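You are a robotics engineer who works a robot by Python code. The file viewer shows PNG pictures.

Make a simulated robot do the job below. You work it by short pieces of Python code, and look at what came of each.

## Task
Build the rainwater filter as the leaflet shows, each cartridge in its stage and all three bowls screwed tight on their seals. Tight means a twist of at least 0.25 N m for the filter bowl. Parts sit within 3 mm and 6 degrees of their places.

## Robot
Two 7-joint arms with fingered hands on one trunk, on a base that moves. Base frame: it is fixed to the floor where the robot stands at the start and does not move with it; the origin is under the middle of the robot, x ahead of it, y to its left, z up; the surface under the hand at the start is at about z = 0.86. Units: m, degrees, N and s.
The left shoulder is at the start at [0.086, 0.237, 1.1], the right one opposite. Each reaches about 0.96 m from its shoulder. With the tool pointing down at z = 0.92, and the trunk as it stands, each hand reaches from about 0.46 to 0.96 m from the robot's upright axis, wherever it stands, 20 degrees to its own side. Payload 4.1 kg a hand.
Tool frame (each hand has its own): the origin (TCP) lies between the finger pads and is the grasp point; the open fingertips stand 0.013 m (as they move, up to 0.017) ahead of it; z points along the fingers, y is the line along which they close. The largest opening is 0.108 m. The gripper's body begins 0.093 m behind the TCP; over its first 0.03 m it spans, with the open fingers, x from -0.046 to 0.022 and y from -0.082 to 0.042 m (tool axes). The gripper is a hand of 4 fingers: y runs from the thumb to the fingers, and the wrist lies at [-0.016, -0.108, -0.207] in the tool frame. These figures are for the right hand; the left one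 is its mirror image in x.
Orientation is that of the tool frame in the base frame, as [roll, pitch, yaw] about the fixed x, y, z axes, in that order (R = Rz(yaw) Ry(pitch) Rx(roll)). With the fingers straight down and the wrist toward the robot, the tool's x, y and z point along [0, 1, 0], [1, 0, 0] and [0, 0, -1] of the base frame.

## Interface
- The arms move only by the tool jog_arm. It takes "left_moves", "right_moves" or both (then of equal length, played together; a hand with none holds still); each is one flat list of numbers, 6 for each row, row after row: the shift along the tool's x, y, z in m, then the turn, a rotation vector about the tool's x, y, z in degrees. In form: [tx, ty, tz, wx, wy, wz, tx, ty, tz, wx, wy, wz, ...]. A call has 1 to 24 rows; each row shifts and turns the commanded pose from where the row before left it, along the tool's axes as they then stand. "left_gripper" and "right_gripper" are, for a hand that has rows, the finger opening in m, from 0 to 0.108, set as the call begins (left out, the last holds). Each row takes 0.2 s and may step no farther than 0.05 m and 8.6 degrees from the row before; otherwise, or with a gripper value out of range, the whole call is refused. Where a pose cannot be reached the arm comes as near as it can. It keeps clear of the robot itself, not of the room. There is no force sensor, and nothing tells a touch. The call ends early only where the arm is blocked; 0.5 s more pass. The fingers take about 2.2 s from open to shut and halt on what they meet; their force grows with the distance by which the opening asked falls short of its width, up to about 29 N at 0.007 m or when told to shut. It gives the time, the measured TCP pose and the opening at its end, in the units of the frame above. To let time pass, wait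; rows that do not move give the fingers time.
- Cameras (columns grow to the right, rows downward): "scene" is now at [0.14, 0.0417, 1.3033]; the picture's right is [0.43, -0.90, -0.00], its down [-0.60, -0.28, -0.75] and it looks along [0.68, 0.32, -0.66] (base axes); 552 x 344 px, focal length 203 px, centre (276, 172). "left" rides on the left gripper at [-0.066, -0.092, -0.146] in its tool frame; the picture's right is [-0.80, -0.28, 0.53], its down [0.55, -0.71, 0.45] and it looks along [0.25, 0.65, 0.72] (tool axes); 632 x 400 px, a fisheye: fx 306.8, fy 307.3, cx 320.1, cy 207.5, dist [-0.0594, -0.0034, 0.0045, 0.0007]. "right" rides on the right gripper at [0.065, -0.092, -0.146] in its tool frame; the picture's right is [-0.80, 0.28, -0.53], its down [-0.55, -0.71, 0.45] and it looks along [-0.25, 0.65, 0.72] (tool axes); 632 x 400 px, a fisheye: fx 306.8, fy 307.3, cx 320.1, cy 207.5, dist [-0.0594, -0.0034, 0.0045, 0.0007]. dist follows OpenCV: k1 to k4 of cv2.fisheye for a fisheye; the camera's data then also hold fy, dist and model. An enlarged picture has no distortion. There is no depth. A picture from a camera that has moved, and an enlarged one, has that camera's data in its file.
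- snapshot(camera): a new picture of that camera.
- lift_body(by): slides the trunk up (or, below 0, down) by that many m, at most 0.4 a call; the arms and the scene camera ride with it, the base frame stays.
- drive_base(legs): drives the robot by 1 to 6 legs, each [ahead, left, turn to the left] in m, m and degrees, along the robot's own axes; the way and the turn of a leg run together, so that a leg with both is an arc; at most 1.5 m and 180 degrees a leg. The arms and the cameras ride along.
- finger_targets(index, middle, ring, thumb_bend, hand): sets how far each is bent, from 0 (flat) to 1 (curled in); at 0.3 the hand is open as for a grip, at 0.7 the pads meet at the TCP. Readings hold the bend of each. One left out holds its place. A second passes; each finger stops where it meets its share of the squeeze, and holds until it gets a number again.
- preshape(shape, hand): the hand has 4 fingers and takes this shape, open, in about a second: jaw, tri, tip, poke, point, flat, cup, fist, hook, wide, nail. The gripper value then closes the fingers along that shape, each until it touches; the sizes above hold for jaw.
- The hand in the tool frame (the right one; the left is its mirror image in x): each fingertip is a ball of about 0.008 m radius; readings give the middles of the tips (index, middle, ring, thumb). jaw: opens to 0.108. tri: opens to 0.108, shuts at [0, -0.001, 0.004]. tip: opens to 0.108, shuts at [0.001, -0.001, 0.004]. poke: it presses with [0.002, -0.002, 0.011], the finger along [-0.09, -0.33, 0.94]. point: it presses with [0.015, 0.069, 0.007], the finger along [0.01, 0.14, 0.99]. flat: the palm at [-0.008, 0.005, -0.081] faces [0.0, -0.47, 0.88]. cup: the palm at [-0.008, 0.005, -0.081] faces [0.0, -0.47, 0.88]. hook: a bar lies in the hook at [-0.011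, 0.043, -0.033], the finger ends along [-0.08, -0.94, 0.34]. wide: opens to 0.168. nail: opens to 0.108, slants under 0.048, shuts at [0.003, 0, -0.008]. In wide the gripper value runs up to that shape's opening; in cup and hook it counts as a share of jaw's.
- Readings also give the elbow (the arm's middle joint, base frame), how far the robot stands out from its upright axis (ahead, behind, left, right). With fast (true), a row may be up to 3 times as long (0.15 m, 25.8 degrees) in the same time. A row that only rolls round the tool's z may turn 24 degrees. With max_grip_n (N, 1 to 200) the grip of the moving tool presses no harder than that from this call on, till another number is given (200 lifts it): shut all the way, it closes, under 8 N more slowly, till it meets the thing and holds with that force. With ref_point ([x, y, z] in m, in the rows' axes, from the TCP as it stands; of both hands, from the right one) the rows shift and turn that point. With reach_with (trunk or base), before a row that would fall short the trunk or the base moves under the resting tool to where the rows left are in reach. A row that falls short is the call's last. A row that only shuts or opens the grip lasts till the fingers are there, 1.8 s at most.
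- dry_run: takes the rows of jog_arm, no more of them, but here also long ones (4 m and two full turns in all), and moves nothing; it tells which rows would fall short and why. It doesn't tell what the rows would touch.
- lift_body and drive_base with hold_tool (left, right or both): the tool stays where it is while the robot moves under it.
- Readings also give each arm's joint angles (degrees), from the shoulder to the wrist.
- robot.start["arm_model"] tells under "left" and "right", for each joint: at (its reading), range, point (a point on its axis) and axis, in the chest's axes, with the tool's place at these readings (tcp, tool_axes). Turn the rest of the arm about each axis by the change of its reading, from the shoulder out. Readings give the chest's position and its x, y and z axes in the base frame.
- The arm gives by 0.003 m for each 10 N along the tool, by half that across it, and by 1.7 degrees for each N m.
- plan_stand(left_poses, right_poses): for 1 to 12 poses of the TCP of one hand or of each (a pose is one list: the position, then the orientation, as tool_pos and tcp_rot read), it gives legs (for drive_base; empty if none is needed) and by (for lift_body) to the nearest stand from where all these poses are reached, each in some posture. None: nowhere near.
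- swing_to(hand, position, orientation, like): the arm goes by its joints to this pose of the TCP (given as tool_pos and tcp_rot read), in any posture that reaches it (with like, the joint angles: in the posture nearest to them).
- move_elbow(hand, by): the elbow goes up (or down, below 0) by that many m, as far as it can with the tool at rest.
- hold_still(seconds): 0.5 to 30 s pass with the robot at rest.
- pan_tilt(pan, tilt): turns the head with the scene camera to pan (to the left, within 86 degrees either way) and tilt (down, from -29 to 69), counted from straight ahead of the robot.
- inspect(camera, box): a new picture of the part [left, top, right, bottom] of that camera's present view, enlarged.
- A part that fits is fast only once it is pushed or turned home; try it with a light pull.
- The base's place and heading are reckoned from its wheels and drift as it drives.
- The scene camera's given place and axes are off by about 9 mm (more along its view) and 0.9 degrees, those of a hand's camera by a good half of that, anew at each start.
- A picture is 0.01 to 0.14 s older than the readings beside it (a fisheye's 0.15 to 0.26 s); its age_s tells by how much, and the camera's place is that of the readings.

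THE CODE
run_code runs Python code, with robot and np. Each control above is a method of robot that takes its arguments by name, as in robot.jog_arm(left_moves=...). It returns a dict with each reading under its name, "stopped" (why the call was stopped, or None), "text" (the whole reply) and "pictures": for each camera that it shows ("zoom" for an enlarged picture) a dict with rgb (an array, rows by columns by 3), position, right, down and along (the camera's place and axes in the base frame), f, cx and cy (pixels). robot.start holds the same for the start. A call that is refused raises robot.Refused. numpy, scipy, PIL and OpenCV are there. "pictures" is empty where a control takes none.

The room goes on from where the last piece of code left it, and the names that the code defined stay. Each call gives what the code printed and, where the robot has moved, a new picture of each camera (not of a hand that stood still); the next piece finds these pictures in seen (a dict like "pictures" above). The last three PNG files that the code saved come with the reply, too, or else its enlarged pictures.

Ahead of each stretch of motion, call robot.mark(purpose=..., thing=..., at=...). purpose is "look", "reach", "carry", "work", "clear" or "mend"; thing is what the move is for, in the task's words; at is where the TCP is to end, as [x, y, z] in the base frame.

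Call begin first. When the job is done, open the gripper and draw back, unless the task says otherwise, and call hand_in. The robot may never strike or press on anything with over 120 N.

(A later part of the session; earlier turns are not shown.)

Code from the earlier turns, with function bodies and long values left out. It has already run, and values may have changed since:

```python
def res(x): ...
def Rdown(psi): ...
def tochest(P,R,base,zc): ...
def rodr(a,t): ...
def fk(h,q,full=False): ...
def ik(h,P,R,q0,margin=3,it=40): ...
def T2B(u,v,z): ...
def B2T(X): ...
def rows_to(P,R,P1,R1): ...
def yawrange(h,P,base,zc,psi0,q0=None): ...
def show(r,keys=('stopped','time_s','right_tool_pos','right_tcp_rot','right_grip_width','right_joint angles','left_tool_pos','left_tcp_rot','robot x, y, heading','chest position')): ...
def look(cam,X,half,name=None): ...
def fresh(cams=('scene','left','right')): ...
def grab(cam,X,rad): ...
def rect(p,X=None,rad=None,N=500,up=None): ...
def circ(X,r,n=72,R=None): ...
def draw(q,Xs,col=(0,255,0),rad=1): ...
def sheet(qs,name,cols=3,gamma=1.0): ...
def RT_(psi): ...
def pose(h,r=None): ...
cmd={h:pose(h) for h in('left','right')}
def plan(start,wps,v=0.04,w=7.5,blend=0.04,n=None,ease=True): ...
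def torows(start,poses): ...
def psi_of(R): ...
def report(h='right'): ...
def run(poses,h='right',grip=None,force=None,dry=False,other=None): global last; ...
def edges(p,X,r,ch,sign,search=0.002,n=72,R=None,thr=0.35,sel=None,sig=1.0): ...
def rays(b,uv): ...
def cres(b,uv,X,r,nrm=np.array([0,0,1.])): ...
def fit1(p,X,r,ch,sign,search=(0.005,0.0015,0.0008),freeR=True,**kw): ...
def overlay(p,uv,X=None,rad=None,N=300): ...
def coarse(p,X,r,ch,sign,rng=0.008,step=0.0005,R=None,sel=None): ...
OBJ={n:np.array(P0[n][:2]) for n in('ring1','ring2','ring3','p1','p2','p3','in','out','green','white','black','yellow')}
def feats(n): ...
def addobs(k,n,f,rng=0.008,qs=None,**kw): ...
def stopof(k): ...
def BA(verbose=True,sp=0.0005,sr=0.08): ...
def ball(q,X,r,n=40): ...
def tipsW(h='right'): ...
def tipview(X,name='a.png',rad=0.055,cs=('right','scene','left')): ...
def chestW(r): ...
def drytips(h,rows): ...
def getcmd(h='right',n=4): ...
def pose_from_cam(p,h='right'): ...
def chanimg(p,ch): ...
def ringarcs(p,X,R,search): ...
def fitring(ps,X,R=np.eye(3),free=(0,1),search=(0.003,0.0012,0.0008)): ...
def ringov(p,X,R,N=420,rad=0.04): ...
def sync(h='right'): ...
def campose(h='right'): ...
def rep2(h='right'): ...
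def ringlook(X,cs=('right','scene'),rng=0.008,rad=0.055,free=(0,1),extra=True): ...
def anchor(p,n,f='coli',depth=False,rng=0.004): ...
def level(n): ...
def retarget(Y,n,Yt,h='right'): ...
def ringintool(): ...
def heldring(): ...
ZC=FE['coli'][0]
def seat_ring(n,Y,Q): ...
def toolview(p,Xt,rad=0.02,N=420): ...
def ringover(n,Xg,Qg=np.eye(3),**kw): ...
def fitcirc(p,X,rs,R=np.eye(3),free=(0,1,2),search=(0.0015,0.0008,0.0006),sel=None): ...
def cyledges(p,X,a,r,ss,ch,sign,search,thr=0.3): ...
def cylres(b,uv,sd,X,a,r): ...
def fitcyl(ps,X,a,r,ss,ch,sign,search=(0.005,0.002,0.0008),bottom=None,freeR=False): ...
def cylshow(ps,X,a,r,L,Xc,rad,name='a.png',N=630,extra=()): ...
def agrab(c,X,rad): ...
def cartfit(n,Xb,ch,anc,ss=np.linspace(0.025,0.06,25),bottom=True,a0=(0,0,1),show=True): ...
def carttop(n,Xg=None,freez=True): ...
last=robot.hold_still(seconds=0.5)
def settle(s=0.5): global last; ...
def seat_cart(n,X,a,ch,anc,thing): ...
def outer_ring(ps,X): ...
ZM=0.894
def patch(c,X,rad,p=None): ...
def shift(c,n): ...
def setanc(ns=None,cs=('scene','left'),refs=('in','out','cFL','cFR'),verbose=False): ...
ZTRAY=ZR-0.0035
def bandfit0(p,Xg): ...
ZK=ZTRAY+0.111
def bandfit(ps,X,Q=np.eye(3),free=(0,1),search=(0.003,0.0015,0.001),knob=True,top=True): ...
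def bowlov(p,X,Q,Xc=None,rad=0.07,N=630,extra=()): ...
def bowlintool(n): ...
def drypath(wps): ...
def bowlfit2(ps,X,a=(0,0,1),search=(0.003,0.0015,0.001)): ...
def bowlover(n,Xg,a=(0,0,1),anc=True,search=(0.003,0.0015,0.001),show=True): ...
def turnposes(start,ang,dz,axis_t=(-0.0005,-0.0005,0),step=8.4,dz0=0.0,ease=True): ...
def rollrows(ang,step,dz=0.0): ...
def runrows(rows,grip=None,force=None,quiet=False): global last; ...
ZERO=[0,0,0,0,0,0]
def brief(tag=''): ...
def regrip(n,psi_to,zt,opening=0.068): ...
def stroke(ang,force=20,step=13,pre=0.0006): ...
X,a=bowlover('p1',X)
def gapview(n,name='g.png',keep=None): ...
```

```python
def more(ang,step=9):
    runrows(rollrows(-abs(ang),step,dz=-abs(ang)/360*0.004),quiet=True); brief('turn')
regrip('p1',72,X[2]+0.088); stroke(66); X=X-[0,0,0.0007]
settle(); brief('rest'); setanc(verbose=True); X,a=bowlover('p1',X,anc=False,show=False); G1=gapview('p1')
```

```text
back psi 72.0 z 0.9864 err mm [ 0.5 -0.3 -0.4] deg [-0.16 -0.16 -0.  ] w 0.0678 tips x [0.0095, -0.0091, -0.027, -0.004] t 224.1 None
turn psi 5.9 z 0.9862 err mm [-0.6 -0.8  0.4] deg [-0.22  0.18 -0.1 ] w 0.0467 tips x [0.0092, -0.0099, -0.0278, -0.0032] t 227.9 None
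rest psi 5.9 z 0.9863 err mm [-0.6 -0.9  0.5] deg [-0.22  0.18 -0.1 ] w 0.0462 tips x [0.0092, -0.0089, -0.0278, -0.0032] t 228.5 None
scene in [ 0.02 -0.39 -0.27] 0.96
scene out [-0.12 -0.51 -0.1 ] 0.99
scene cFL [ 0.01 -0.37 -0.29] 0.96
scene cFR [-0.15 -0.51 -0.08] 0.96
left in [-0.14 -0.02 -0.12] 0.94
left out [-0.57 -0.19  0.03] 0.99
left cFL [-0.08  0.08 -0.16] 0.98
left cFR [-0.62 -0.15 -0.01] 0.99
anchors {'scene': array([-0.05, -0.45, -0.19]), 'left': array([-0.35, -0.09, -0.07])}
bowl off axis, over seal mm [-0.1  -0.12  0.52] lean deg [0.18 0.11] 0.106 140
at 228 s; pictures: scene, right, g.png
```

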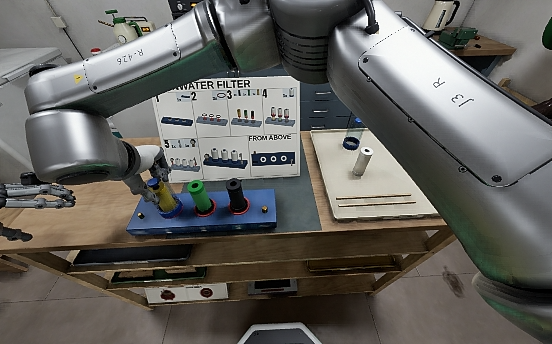

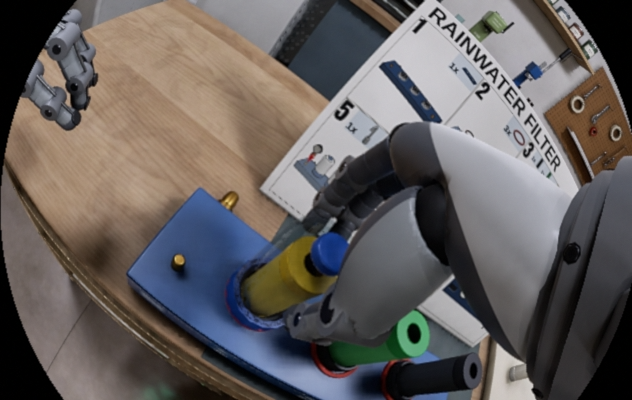

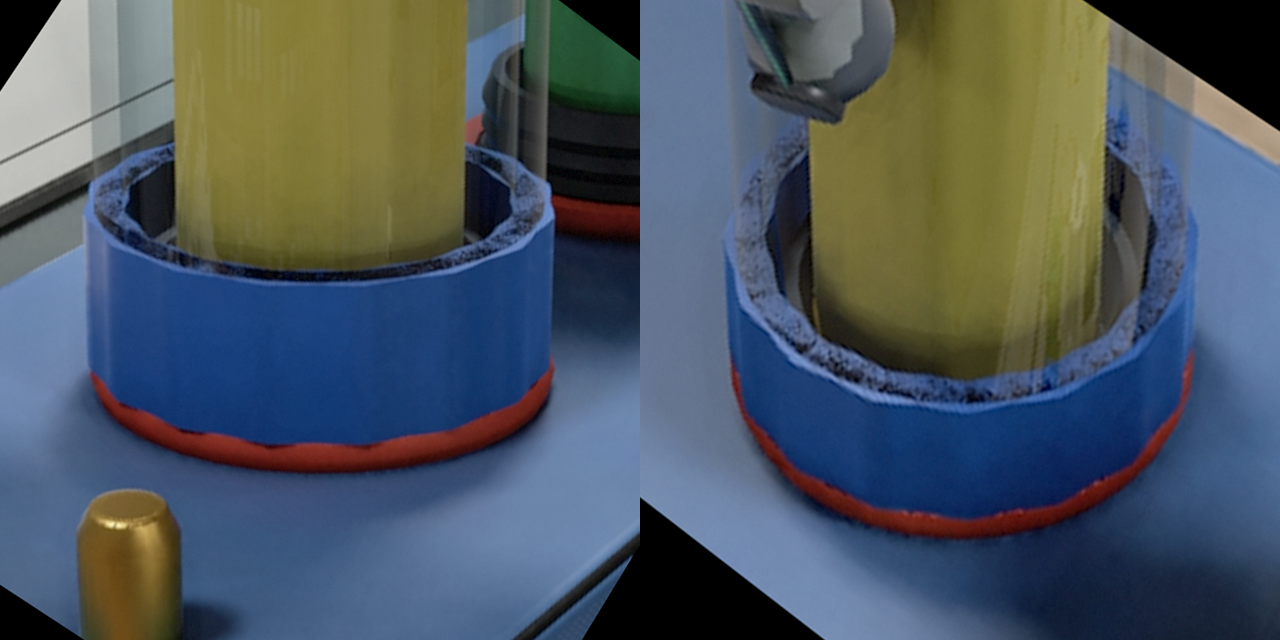

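```python
more(24); X=X-[0,0,0.00025]
settle(); brief('rest'); setanc(verbose=True); X,a=bowlover('p1',X,anc=False,show=False); G2=gapview('p1')
```

```text
turn psi -16.8 z 0.9861 err mm [ 0.2 -2.   0.5] deg [-0.28 -0.23  1.2 ] w 0.0453 tips x [0.012, -0.008, -0.0278, -0.0041] t 229.8 None
rest psi -16.8 z 0.9861 err mm [ 0.2 -1.9  0.5] deg [-0.28 -0.23  1.2 ] w 0.0453 tips x [0.012, -0.008, -0.0278, -0.0041] t 230.3 None
scene in [ 0.06 -0.35 -0.23] 0.96
scene out [-0.12 -0.43 -0.1 ] 0.98
scene cFL [-0.02 -0.29 -0.24] 0.96
scene cFR [-0.1  -0.41 -0.05] 0.95
left in [-0.12  0.01 -0.15] 0.94
left out [-0.57 -0.18  0.  ] 0.99
left cFL [-0.06  0.1  -0.18] 0.97
left cFR [-0.62 -0.15 -0.03] 0.99
anchors {'scene': array([-0.06, -0.37, -0.16]), 'left': array([-0.34, -0.07, -0.09])}
bowl off axis, over seal mm [-0.32 -0.13  0.36] lean deg [0.35 0.04] 0.101 134
at 230 s; pictures: scene, right, g.png
```

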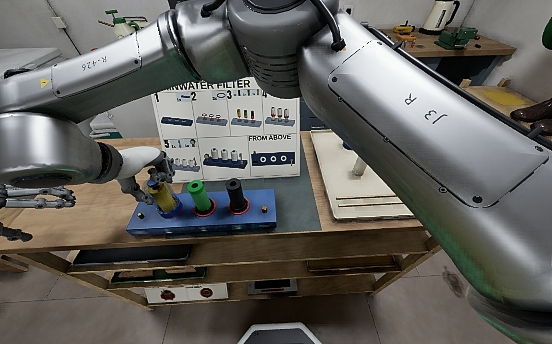

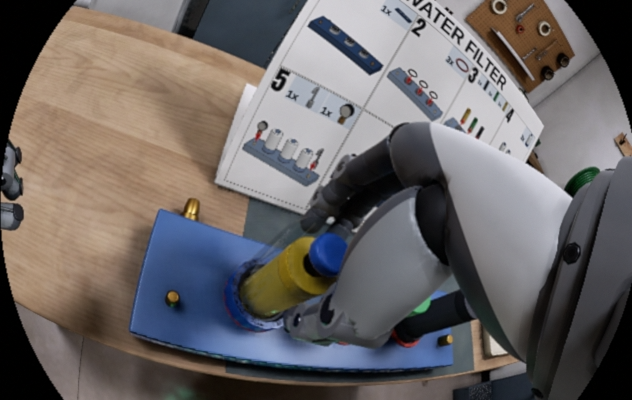

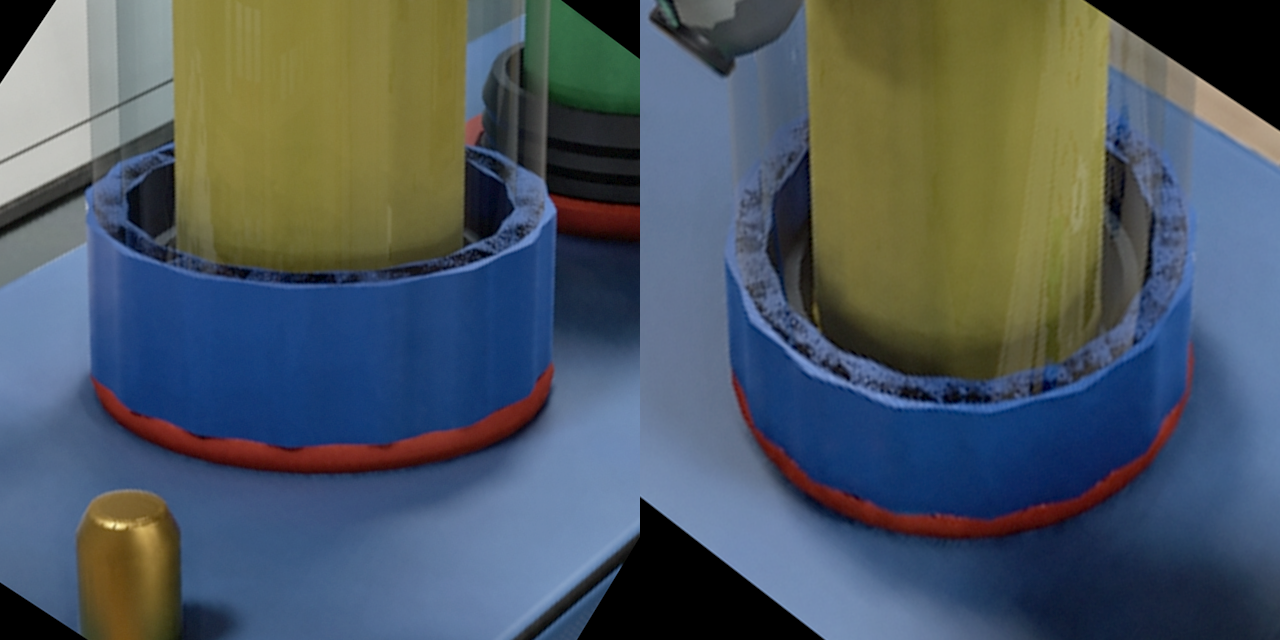

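```python
runrows([[0,0,0,0,0,5],[0,0,0,0,0,5]],quiet=True); brief('turn')
settle(); brief('rest'); setanc(verbose=True); X,a=bowlover('p1',X,anc=False,show=False); G3=gapview('p1')
sheet([G2[0],G3[0],G2[1],G3[1]],'g.png',2,gamma=0.7)
```

```text
turn psi -27.1 z 0.9861 err mm [1.6 1.5 0.5] deg [0.05 0.09 0.9 ] w 0.0459 tips x [0.012, -0.0076, -0.0278, -0.0024] t 231.2 None
rest psi -27.2 z 0.9861 err mm [1.6 1.5 0.5] deg [0.  0.  0.8] w 0.0459 tips x [0.012, -0.0076, -0.0278, -0.0024] t 231.7 None
scene in [ 0.01 -0.34 -0.25] 0.95
scene out [-0.13 -0.48 -0.11] 0.98
scene cFL [-0.02 -0.46 -0.37] 0.95
scene cFR [-0.17 -0.44 -0.09] 0.94
left in [-0.13 -0.02 -0.13] 0.94
left out [-0.55 -0.18  0.02] 0.99
left cFL [-0.05  0.08 -0.14] 0.98
left cFR [-0.59 -0.15  0.01] 0.99
anchors {'scene': array([-0.07, -0.46, -0.18]), 'left': array([-0.34, -0.09, -0.06])}
bowl off axis, over seal mm [-0.39  0.05  0.21] lean deg [0.46 0.09] 0.142 135
at 232 s; pictures: scene, right, g.png
```

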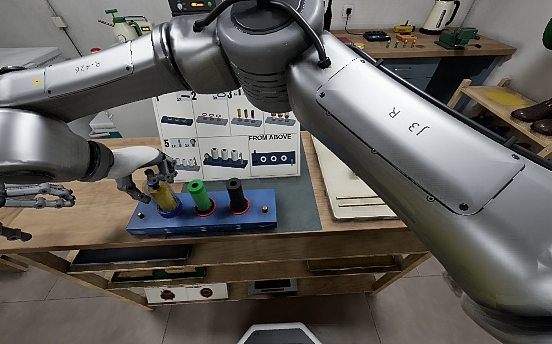

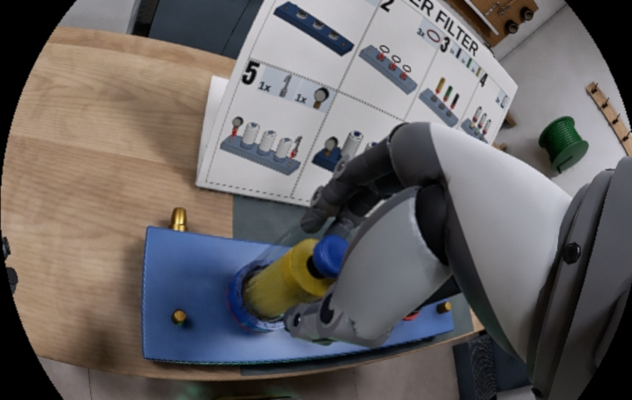

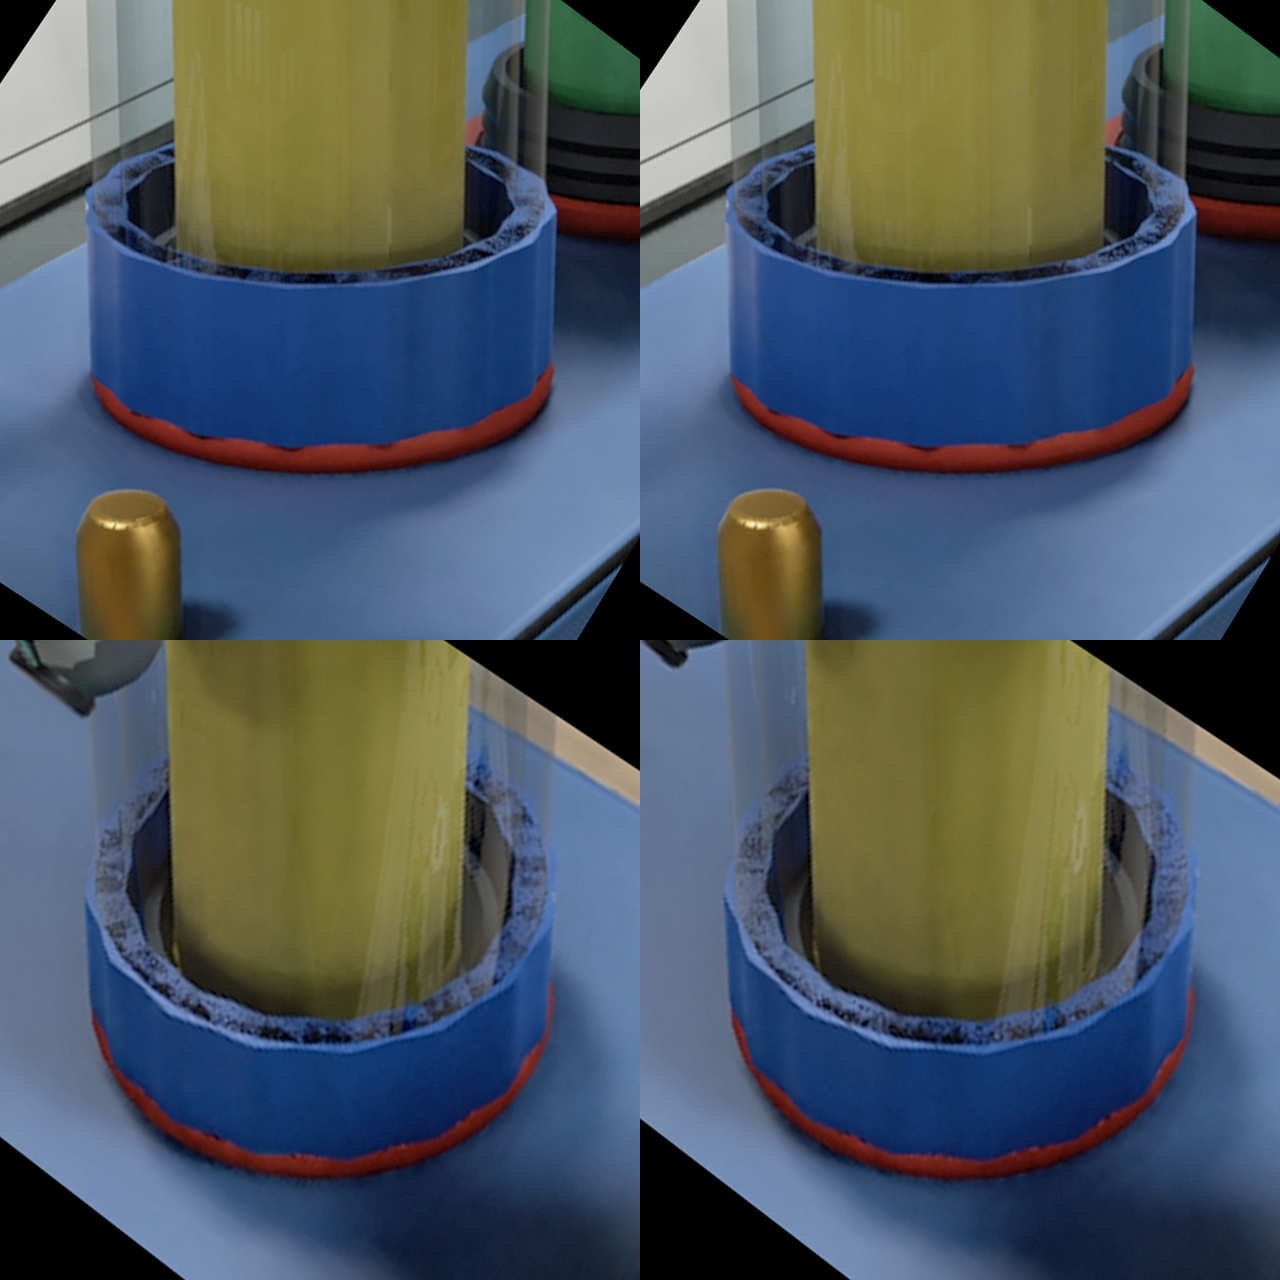

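```python
ZSEAT=X[2]; print('seat z',ZSEAT)
def tb(n,z): return np.r_[OBJ[n],z]
for ps in (-27,-10,0):
    print('pick psi',ps)
    drypath([(tb('p1',1.05),RT_(-27)),(tb('bB',1.06),RT_(ps)),(tb('bB',ZTRAY+0.090),RT_(ps)),(tb('bB',1.10),RT_(ps)),(tb('p2',1.11),RT_(45)),(tb('p2',1.0),RT_(45)),(tb('p2',1.0),RT_(0)),(tb('p2',1.0),RT_(-45)),(tb('p2',1.0),RT_(-70)),(tb('p2',1.0),RT_(-90)),(tb('p2',1.0),RT_(-110)),(tb('p2',1.0),RT_(-130)),(tb('p2',1.0),RT_(-150))])
print({k:(B2T(np.r_[v[:2],0])[:2]).round(4) for k,v in OBJ.items()})
```

```text
seat z 0.8977104218594095
pick psi -27
every row is in reach

pick psi -10
every row is in reach

pick psi 0
every row is in reach

{'ring1': array([ 0.5711, -0.1766]), 'ring2': array([ 0.5701, -0.2682]), 'ring3': array([ 0.7062, -0.2111]), 'p1': array([0.478 , 0.4685]), 'p2': array([0.4792, 0.3786]), 'p3': array([0.4803, 0.2887]), 'in': array([0.4571, 0.5381]), 'out': array([0.4611, 0.2186]), 'green': array([ 0.563 , -0.0701]), 'white': array([ 0.6137, -0.0891]), 'black': array([ 0.6634, -0.0879]), 'yellow': array([ 0.786 , -0.1773]), 'bA': array([ 0.5715, -0.0064]), 'bB': array([ 0.7514, -0.1048]), 'bC': array([ 0.6493, -0.2999])}
at 232 s; pictures: scene
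```

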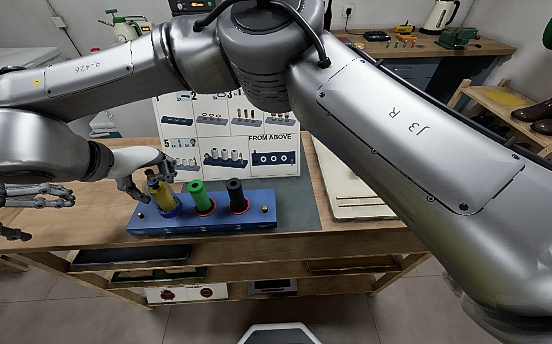

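```python
cp=np.array(last['chest position']); ca=np.array(last['chest axes']).T
def tochest(P,R): return ca.T@(P-cp),ca.T@R
q0=np.array(last['right_joint angles'])
print(ik('right',*tochest(*cmd['right']),q0))
for n in('p2','p3'):
    q=q0.copy()
    for ps in list(range(-30,61,15))+list(range(45,-166,-15)):
        q,e=ik('right',*tochest(tb(n,0.995),RT_(ps)),q,it=80)
        p,r,pts,axs=fk('right',q,True); el=ca@pts[3]+cp
        if ps%30==0: print(n,ps,q.round(0),round(e,1),'elbow',B2T(el).round(2))
```

```text
(array([116.0465,  -6.6663, -83.7781,  66.2642, -98.6929,  97.3049, -58.3758]), np.float64(0.04236490514768762))
p2 -30 [114.   6. -85.  86. -98.  99. -50.] 0.0 elbow [0.45 0.11 1.31]
p2 0 [ 112.   14.  -84.   97. -107.   85.  -71.] 0.0 elbow [0.46 0.06 1.32]
p2 30 [ 108.   21.  -83.  104. -111.   68.  -97.] 0.1 elbow [0.48 0.01 1.31]
p2 60 [ 103.   27.  -83.  102. -102.   50. -135.] 0.0 elbow [ 0.48 -0.04  1.28]
p2 30 [ 109.   21.  -84.  104. -111.   67.  -96.] 0.0 elbow [0.47 0.01 1.31]
p2 0 [ 113.   14.  -84.   97. -107.   85.  -70.] 0.1 elbow [0.46 0.07 1.32]
p2 -30 [114.   6. -85.  86. -98.  99. -50.] 0.0 elbow [0.45 0.11 1.31]
p2 -60 [112.   0. -85.  71. -88. 109. -32.] 0.0 elbow [0.44 0.14 1.28]
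p2 -90 [114.  -3. -92.  58. -70. 112. -13.] 0.0 elbow [0.43 0.16 1.28]
p2 -120 [ 113.   -4. -100.   50.  -51.  111.    8.] 0.0 elbow [0.43 0.17 1.27]
p2 -150 [108.  -0. -98.  49. -40. 106.  35.] 0.1 elbow [0.45 0.14 1.25]
p3 -30 [111.  18. -86. 102. -99.  98. -46.] 0.0 elbow [0.47 0.03 1.32]
p3 0 [ 110.   26.  -85.  112. -109.   85.  -68.] 0.0 elbow [ 0.47 -0.02  1.33]
p3 30 [ 106.   34.  -85.  117. -113.   66.  -96.] 0.2 elbow [ 0.47 -0.08  1.32]
p3 60 [ 102.   41.  -86.  113. -101.   46. -138.] 0.0 elbow [ 0.47 -0.13  1.3 ]
p3 30 [ 107.   34.  -86.  116. -113.   65.  -96.] 0.0 elbow [ 0.47 -0.08  1.32]
p3 0 [ 110.   26.  -86.  112. -109.   84.  -68.] 0.1 elbow [ 0.47 -0.02  1.33]
p3 -30 [111.  18. -86. 102. -99.  98. -46.] 0.0 elbow [0.47 0.03 1.32]
p3 -60 [110.  13. -87.  90. -87. 108. -26.] 0.0 elbow [0.47 0.06 1.3 ]
p3 -90 [108.  10. -89.  78. -74. 112.  -5.] 0.2 elbow [0.47 0.07 1.28]
p3 -120 [105.  11. -91.  70. -60. 111.  17.] 0.0 elbow [0.48 0.07 1.26]
p3 -150 [101.  14. -91.  69. -49. 105.  41.] 0.0 elbow [0.49 0.04 1.25]
at 232 s; pictures: none, as the robot has not moved
```

```python
robot.mark(purpose='clear',thing='first bowl',at=[float(x) for x in tb('p1',1.04)])
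run([cmd['right']],grip=0.074,force=200)
robot.mark(purpose='reach',thing='second bowl',at=[float(x) for x in tb('bB',ZTRAY+0.090)])
R1=cmd['right'][1]
wps=[(tb('p1',1.058),R1),(T2B(0.545,0.10,1.065),RT_(-20)),(tb('bB',1.045),RT_(-15)),(tb('bB',ZK+0.022),RT_(-15))]
ps_=plan(cmd['right'],wps,v=0.04,blend=0.03)
print(len(ps_)); print(np.array([B2T(p[0]) for p in ps_]).round(3))
```

```text
right T [0.4782 0.4671 0.9858] psi -28.20 meas-cmd mm [ 0.11 -1.4   0.24] deg [-0.  -0.  -0.2] w 0.0747 stop None t 234.1
   q [116.3, -6.5, -83.6, 66.9, -98.4, 97.7, -57.6] bend [0.43, 0.42, 0.95, 0.42] tips [[0.0102, 0.0443, 0.0038], [-0.0094, 0.0453, 0.0051], [-0.027, -0.008, -0.059], [-0.0048, -0.0447, 0.0037]]
22
[[ 0.478  0.468  1.005]
 [ 0.478  0.467  1.041]
 [ 0.482  0.446  1.058]
 [ 0.489  0.409  1.059]
 [ 0.496  0.371  1.06 ]
 [ 0.503  0.334  1.061]
 [ 0.509  0.296  1.061]
 [ 0.516  0.259  1.062]
 [ 0.523  0.221  1.063]
 [ 0.53   0.184  1.063]
 [ 0.537  0.147  1.064]
 [ 0.545  0.11   1.065]
 [ 0.565  0.08   1.063]
 [ 0.592  0.053  1.06 ]
 [ 0.619  0.026  1.058]
 [ 0.646 -0.     1.055]
 [ 0.673 -0.027  1.053]
 [ 0.7   -0.054  1.05 ]
 [ 0.727 -0.081  1.047]
 [ 0.747 -0.101  1.036]
 [ 0.751 -0.105  1.011]
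 [ 0.751 -0.105  0.997]]
at 234 s; pictures: scene, right
```

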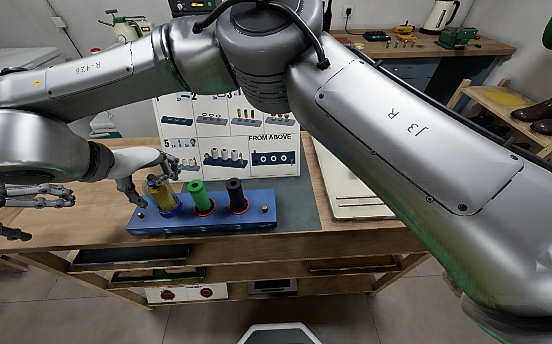

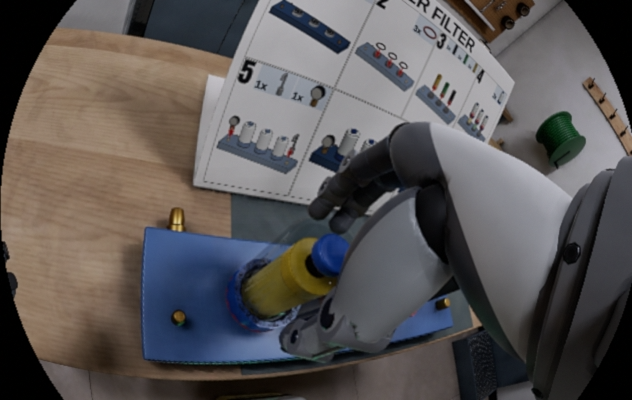

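```python
run(ps_); settle(); t=bowlintool('bB')
```

```text
right T [ 0.7468 -0.1067  0.9983] psi -15.40 meas-cmd mm [-4.62 -1.94  0.89] deg [ 0.03  0.1  -0.4 ] w 0.0746 stop None t 239.0
   q [91.2, 67.5, -87.9, 85.3, -107.0, 61.1, -120.2] bend [0.43, 0.42, 0.95, 0.42] tips [[0.0102, 0.0443, 0.0038], [-0.0094, 0.0453, 0.0051], [-0.027, -0.008, -0.059], [-0.0048, -0.0447, 0.0037]]
bB [ 0.7532 -0.105   0.8629] grip point in tool [ 3.4  4.3 48.2] 0.17 117
at 239 s; pictures: scene, right, a.png
```

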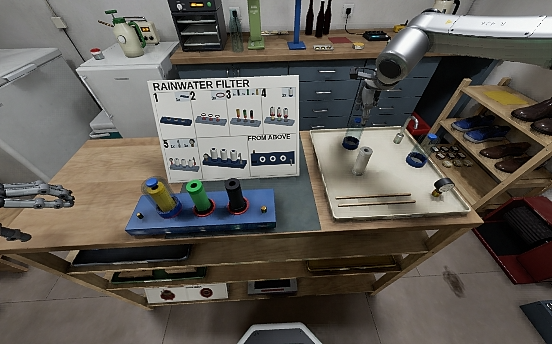

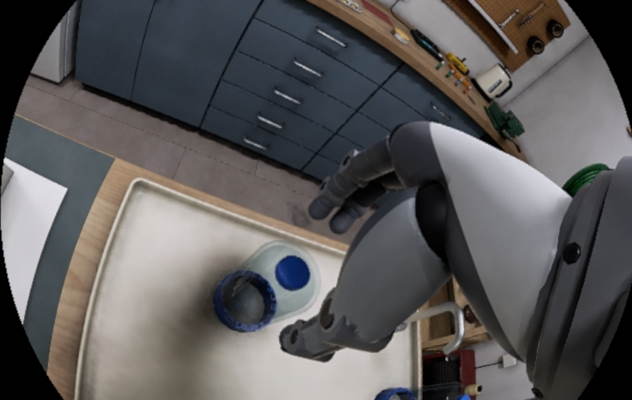

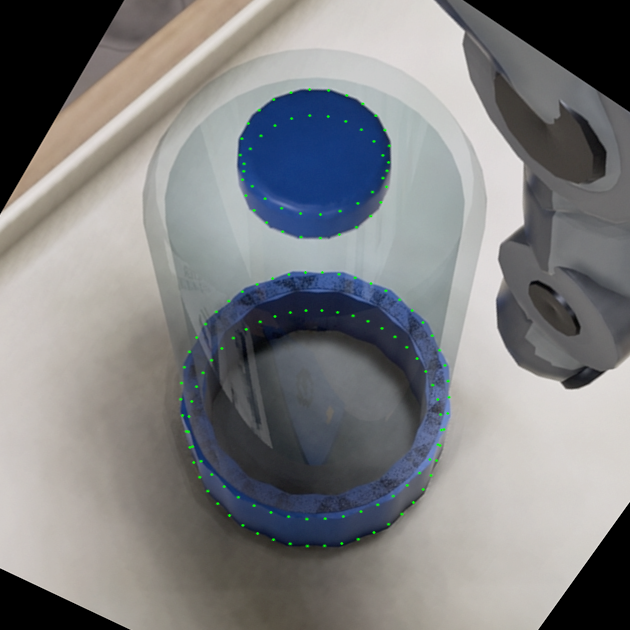

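```python
P,R=cmd['right']
tgt=P+R@np.array([0.0026,0.0026,0.0430])
run(plan(cmd['right'],[(tgt,R)],v=0.018)); settle(); t=bowlintool('bB')
```

```text
right T [ 0.7511 -0.1039  0.9537] psi -15.40 meas-cmd mm [-3.58 -0.94 -0.71] deg [-0.07  0.12 -0.4 ] w 0.0746 stop None t 240.7
   q [87.8, 65.5, -88.8, 84.8, -110.5, 58.2, -117.2] bend [0.43, 0.42, 0.95, 0.42] tips [[0.0102, 0.0443, 0.0038], [-0.0094, 0.0453, 0.0051], [-0.027, -0.008, -0.059], [-0.0048, -0.0447, 0.0037]]
bB [ 0.7527 -0.1057  0.8646] grip point in tool [0.1 2.1 3.5] 0.187 97
at 241 s; pictures: scene, right, a.png
```

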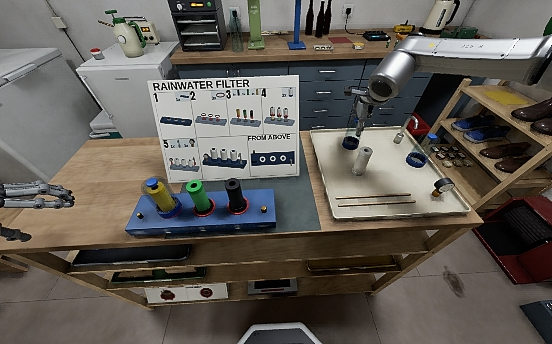

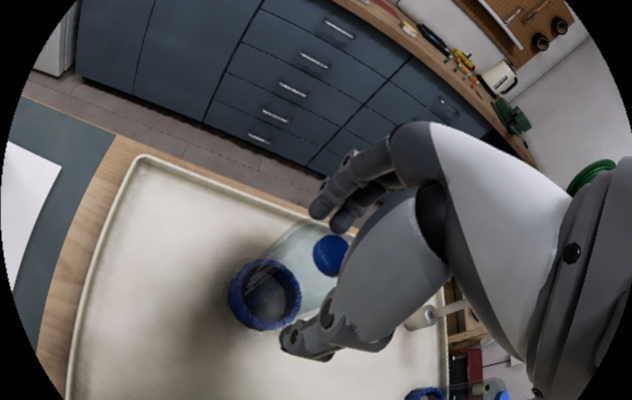

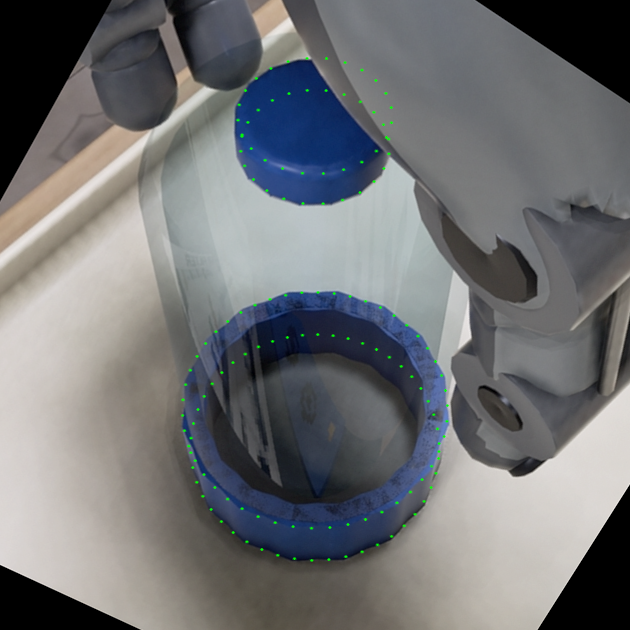

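```python
runrows([[0.0011,0.0024,0,0,0,0]],grip=0.062,quiet=True)
runrows([ZERO],grip=0.0,force=20); settle(); t=bowlintool('bB')
```

```text
right T [ 0.7553 -0.103   0.9538] psi -15.40 meas-cmd mm [-1.98 -0.49 -0.61] deg [-0.  -0.  -0.4] w 0.0479 stop None t 242.9
   q [87.8, 65.1, -88.7, 84.1, -110.4, 58.1, -117.6] bend [0.51, 0.52, 0.99, 0.54] tips [[0.0103, 0.0335, 0.0037], [-0.011, 0.0328, 0.0041], [-0.027, -0.007, -0.066], [-0.0033, -0.032, 0.003]]
bB [ 0.756  -0.1031  0.8645] grip point in tool [0.5 1.7 3.7] 0.176 86
at 243 s; pictures: scene, right, a.png
```

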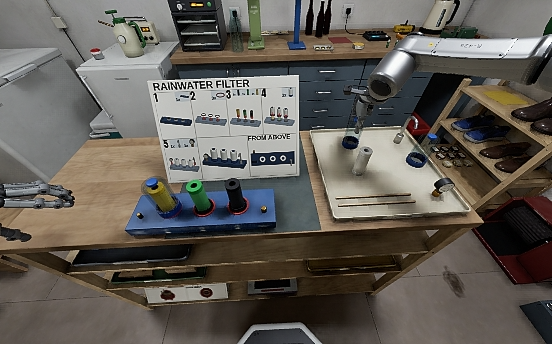

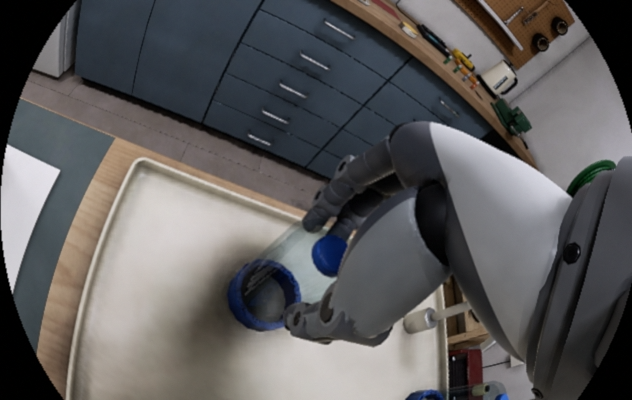

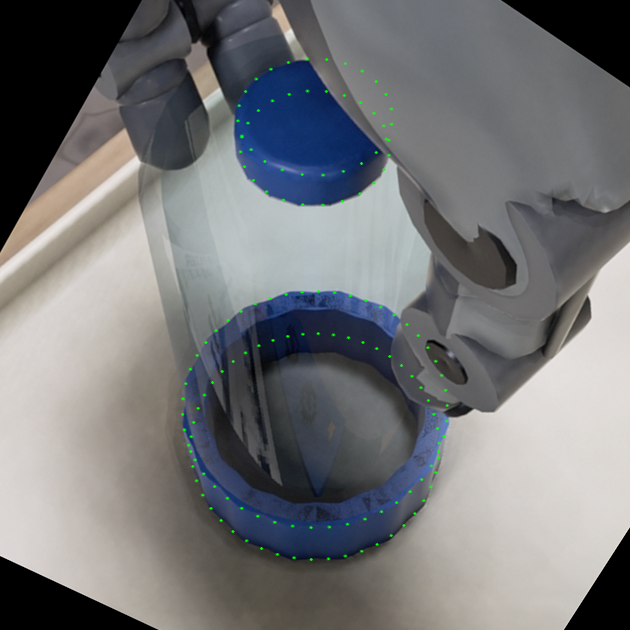

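```python
MT=t+[0,0,0.085]
PS0=66
Rt=RT_(PS0); top=tb('p2',0.999)-Rt@MT
robot.mark(purpose='carry',thing='second bowl',at=[float(x) for x in tb('p2',ZC)-Rt@MT])
P,R=cmd['right']
wps=[(P+[0,0,0.10],R),(T2B(0.66,-0.02,1.105),RT_(0)),(T2B(0.545,0.11,1.115),RT_(22)),(np.r_[top[:2],1.115],Rt),(top,Rt)]
ps_=plan(cmd['right'],wps,v=0.036,blend=0.025)
print(len(ps_)); print(np.array([np.r_[B2T(p[0]),psi_of(p[1])] for p in ps_]).round(3))
run(ps_,dry=True)
```

```text
22
[[  0.757  -0.102   0.972 -15.   ]
 [  0.757  -0.102   1.006 -15.   ]
 [  0.756  -0.102   1.04  -15.   ]
 [  0.742  -0.09    1.062 -12.717]
 [  0.718  -0.069   1.075  -8.94 ]
 [  0.693  -0.048   1.088  -5.164]
 [  0.669  -0.027   1.1    -1.387]
 [  0.646  -0.004   1.106   2.765]
 [  0.623   0.022   1.108   7.136]
 [  0.6     0.048   1.11   11.506]
 [  0.577   0.074   1.112  15.877]
 [  0.555   0.1     1.114  20.247]
 [  0.54    0.13    1.115  25.311]
 [  0.532   0.164   1.115  30.84 ]
 [  0.523   0.197   1.115  36.368]
 [  0.515   0.231   1.115  41.896]
 [  0.507   0.264   1.115  47.425]
 [  0.499   0.298   1.115  52.953]
 [  0.49    0.331   1.115  58.482]
 [  0.482   0.363   1.113  64.01 ]
 [  0.479   0.376   1.099  66.   ]
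 [  0.479   0.377   1.088  66.   ]]
every row is in reach
right fingertips at the last pose, as now bent (base frame): [[0.38, 0.508, 1.084], [0.4, 0.504, 1.084], [0.409, 0.462, 1.158], [0.38, 0.442, 1.085]]
at 243 s; pictures: scene
```

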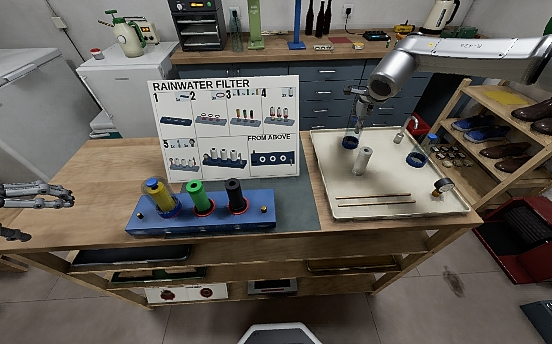

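```python
run(ps_); settle()
P,R=pose('right'); Xg=P+R@MT; print(B2T(Xg))
X,a=bowlover('p2',Xg,search=(0.005,0.0025,0.001))
```

```text
right T [0.479  0.3769 1.0898] psi 65.50 meas-cmd mm [0.04 0.11 2.09] deg [ 0.03  0.31 -0.5 ] w 0.047 stop None t 248.3
   q [105.8, 30.7, -74.6, 98.6, -88.3, 55.2, -150.4] bend [0.52, 0.52, 1.0, 0.55] tips [[0.0098, 0.0321, 0.0038], [-0.0095, 0.032, 0.0043], [-0.0267, -0.005, -0.0713], [-0.0033, -0.032, 0.003]]
[0.4792 0.3789 1.0008]
anchors {'scene': array([-0.01, -0.48, -0.17]), 'left': array([-0.38, -0.13, -0.  ])}
bowl off axis, over seal mm [ -1.12  -0.87 100.77] lean deg [0.94 0.46] 0.165 131
at 249 s; pictures: scene, right, a.png
```

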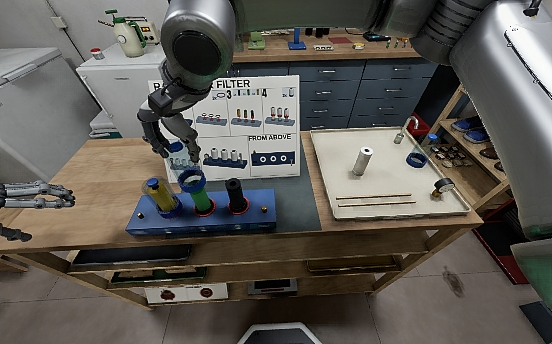

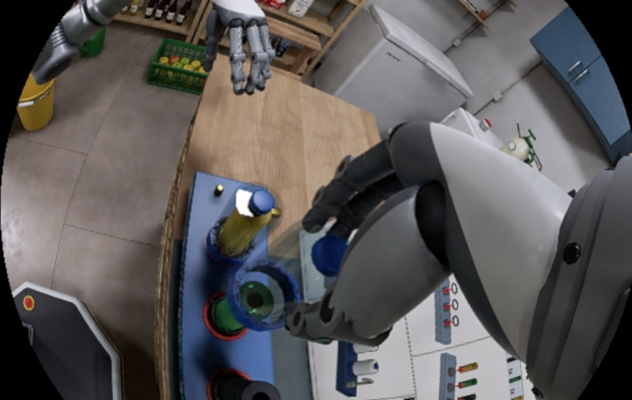

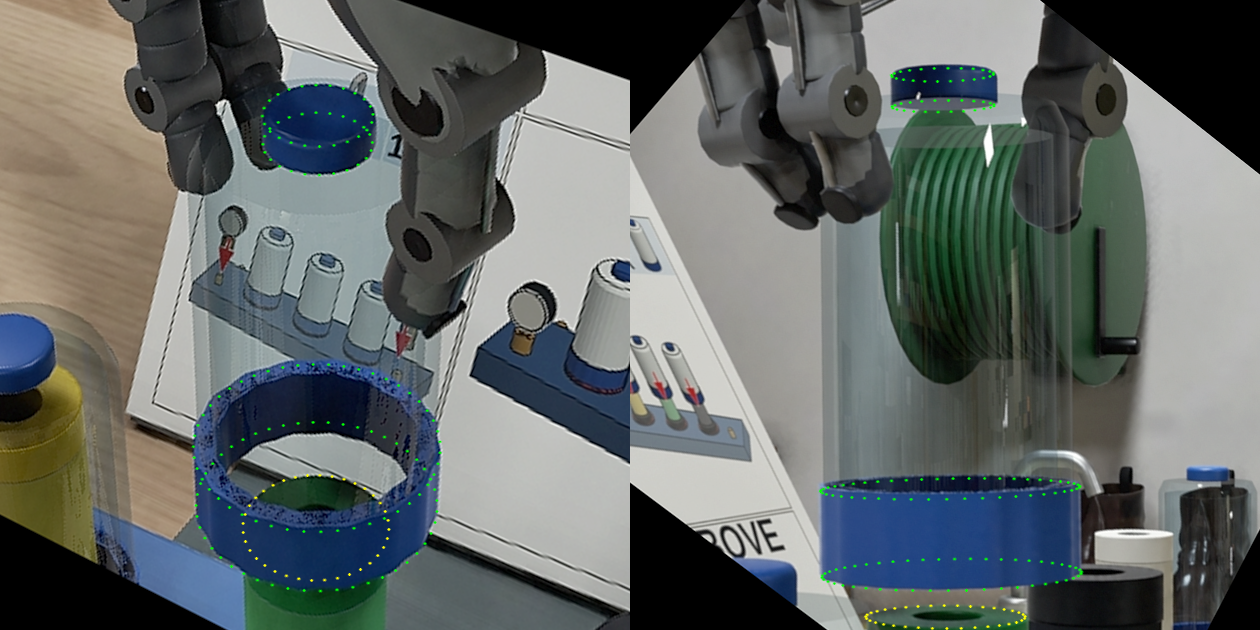

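```python
Xt=tb('p2',ZC+0.004); P1,R1=retarget(X,a,Xt)
ps_=plan(cmd['right'],[(P1+[0,0,0.07],R1),(P1,R1)],v=0.02,blend=0.005)
run(ps_); settle(); X,a=bowlover('p2',Xt)
```

```text
right T [0.479  0.3788 1.0044] psi 65.71 meas-cmd mm [0.39 1.8  1.03] deg [-0.06  0.11 -0.3 ] w 0.047 stop None t 250.5
   q [100.5, 28.2, -79.7, 102.2, -100.2, 50.1, -143.7] bend [0.52, 0.52, 1.0, 0.55] tips [[0.0098, 0.0321, 0.0038], [-0.0095, 0.032, 0.0043], [-0.0267, -0.005, -0.0713], [-0.0033, -0.032, 0.003]]
anchors {'scene': array([-0.06, -0.45, -0.2 ]), 'left': array([-0.35, -0.09, -0.07])}
bowl off axis, over seal mm [-0.27 -0.45 15.99] lean deg [-0.32 -0.07] 0.133 124
at 251 s; pictures: scene, right, a.png
```

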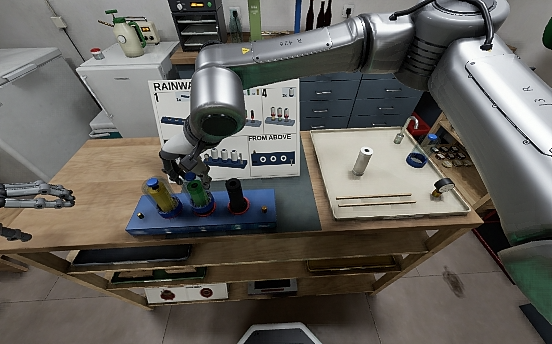

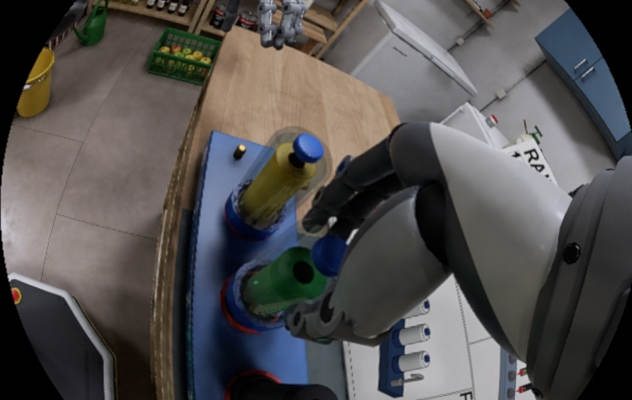

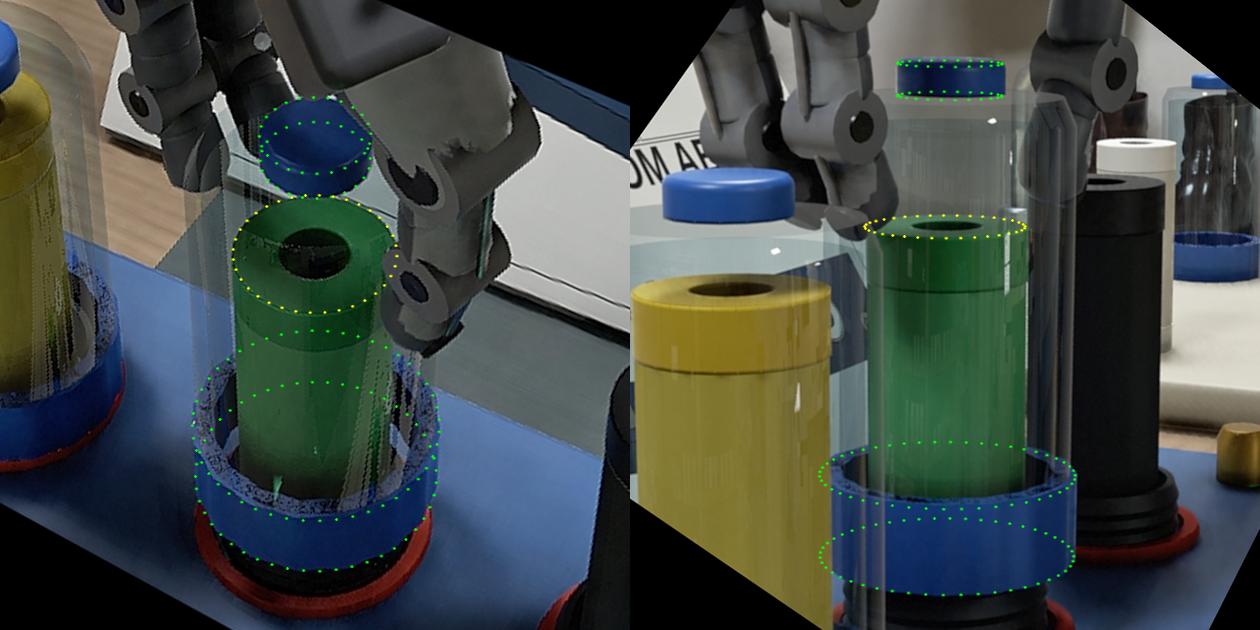

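```python
P1,R1=retarget(X,a,tb('p2',ZC-0.0025))
run(plan(cmd['right'],[(P1,R1)],v=0.003,n=2))
robot.mark(purpose='work',thing='second bowl',at=[float(x) for x in tb('p2',0.987)])
runrows(rollrows(-120,12,dz=-0.0013),quiet=True); brief('turn'); print(last['right_joint angles'])
settle(); X,a=bowlover('p2',tb('p2',ZC-0.001))
```

```text
right T [0.4799 0.3767 0.9993] psi 65.80 meas-cmd mm [ 0.49 -0.81  1.98] deg [-0.07  0.37 -0.2 ] w 0.0473 stop None t 252.1
   q [100.0, 27.9, -79.9, 101.6, -99.9, 50.0, -144.3] bend [0.52, 0.52, 1.0, 0.55] tips [[0.0098, 0.0321, 0.0038], [-0.0095, 0.032, 0.0043], [-0.0267, -0.005, -0.0713], [-0.0033, -0.032, 0.003]]
turn psi -54.5 z 0.9989 err mm [-1.1  0.6  2.9] deg [-0.26  0.1  -0.5 ] w 0.0468 tips x [0.0098, -0.0095, -0.0267, -0.0033] t 254.8 None
[119.3, 2.0, -91.8, 75.4, -82.0, 101.2, -34.3]
anchors {'scene': array([-0.02, -0.44, -0.18]), 'left': array([-0.29, -0.03, -0.14])}
bowl off axis, over seal mm [-0.35  0.15 11.14] lean deg [ 0.32 -0.09] 0.111 121
at 255 s; pictures: scene, right, a.png
```

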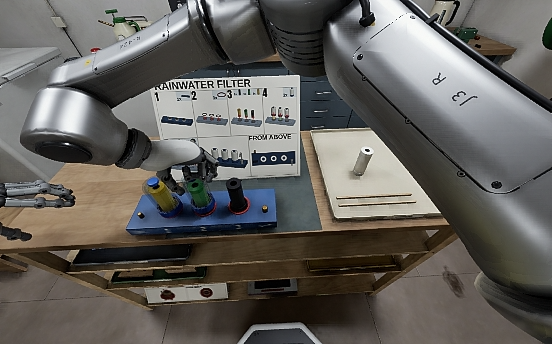

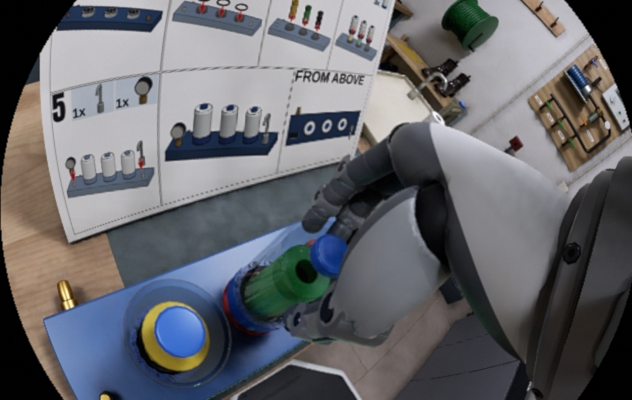

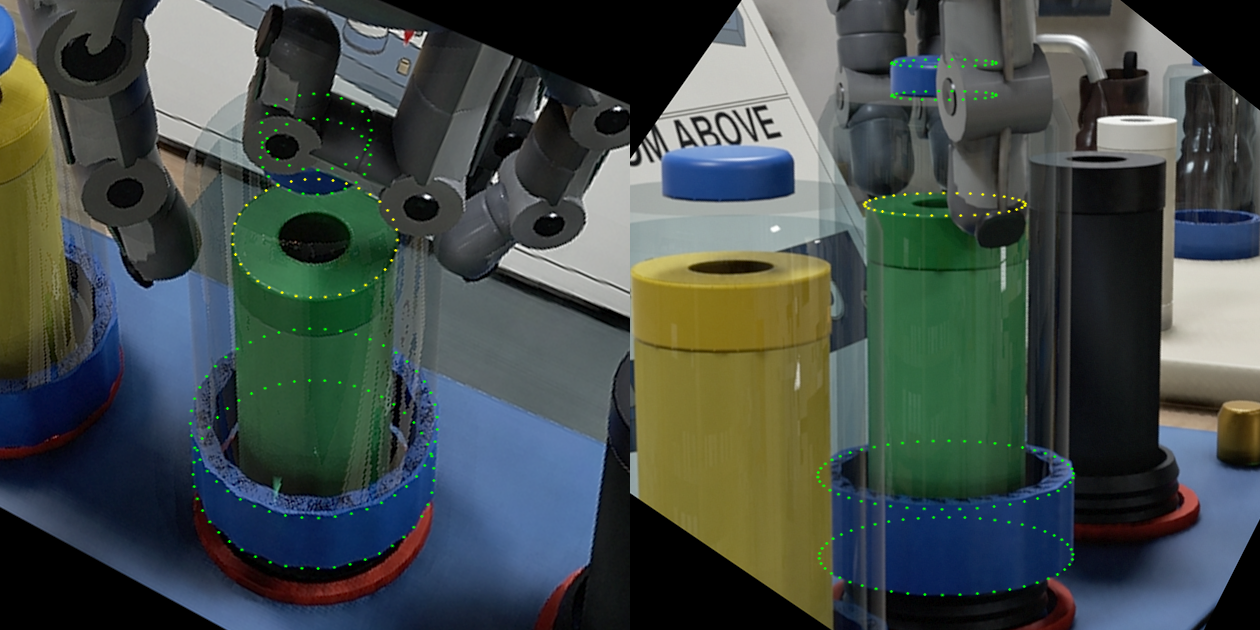

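```python
runrows(rollrows(-60,12,dz=0.0),quiet=True); brief('turn'); print(last['right_joint angles'])
settle(); X,a=bowlover('p2',X-[0,0,0.00067])
```

```text
turn psi -114.2 z 0.9981 err mm [1.  0.7 2.1] deg [-0.28  0.14 -0.2 ] w 0.0466 tips x [0.0089, -0.0095, -0.0267, -0.0033] t 257.0 None
[115.3, -3.2, -100.4, 53.0, -51.7, 109.8, 4.3]
anchors {'scene': array([-0.06, -0.42, -0.18]), 'left': array([-0.26, -0.02, -0.13])}
bowl off axis, over seal mm [-0.32 -0.51 10.8 ] lean deg [-0.28  0.87] 0.134 114
at 258 s; pictures: scene, right, a.png
```

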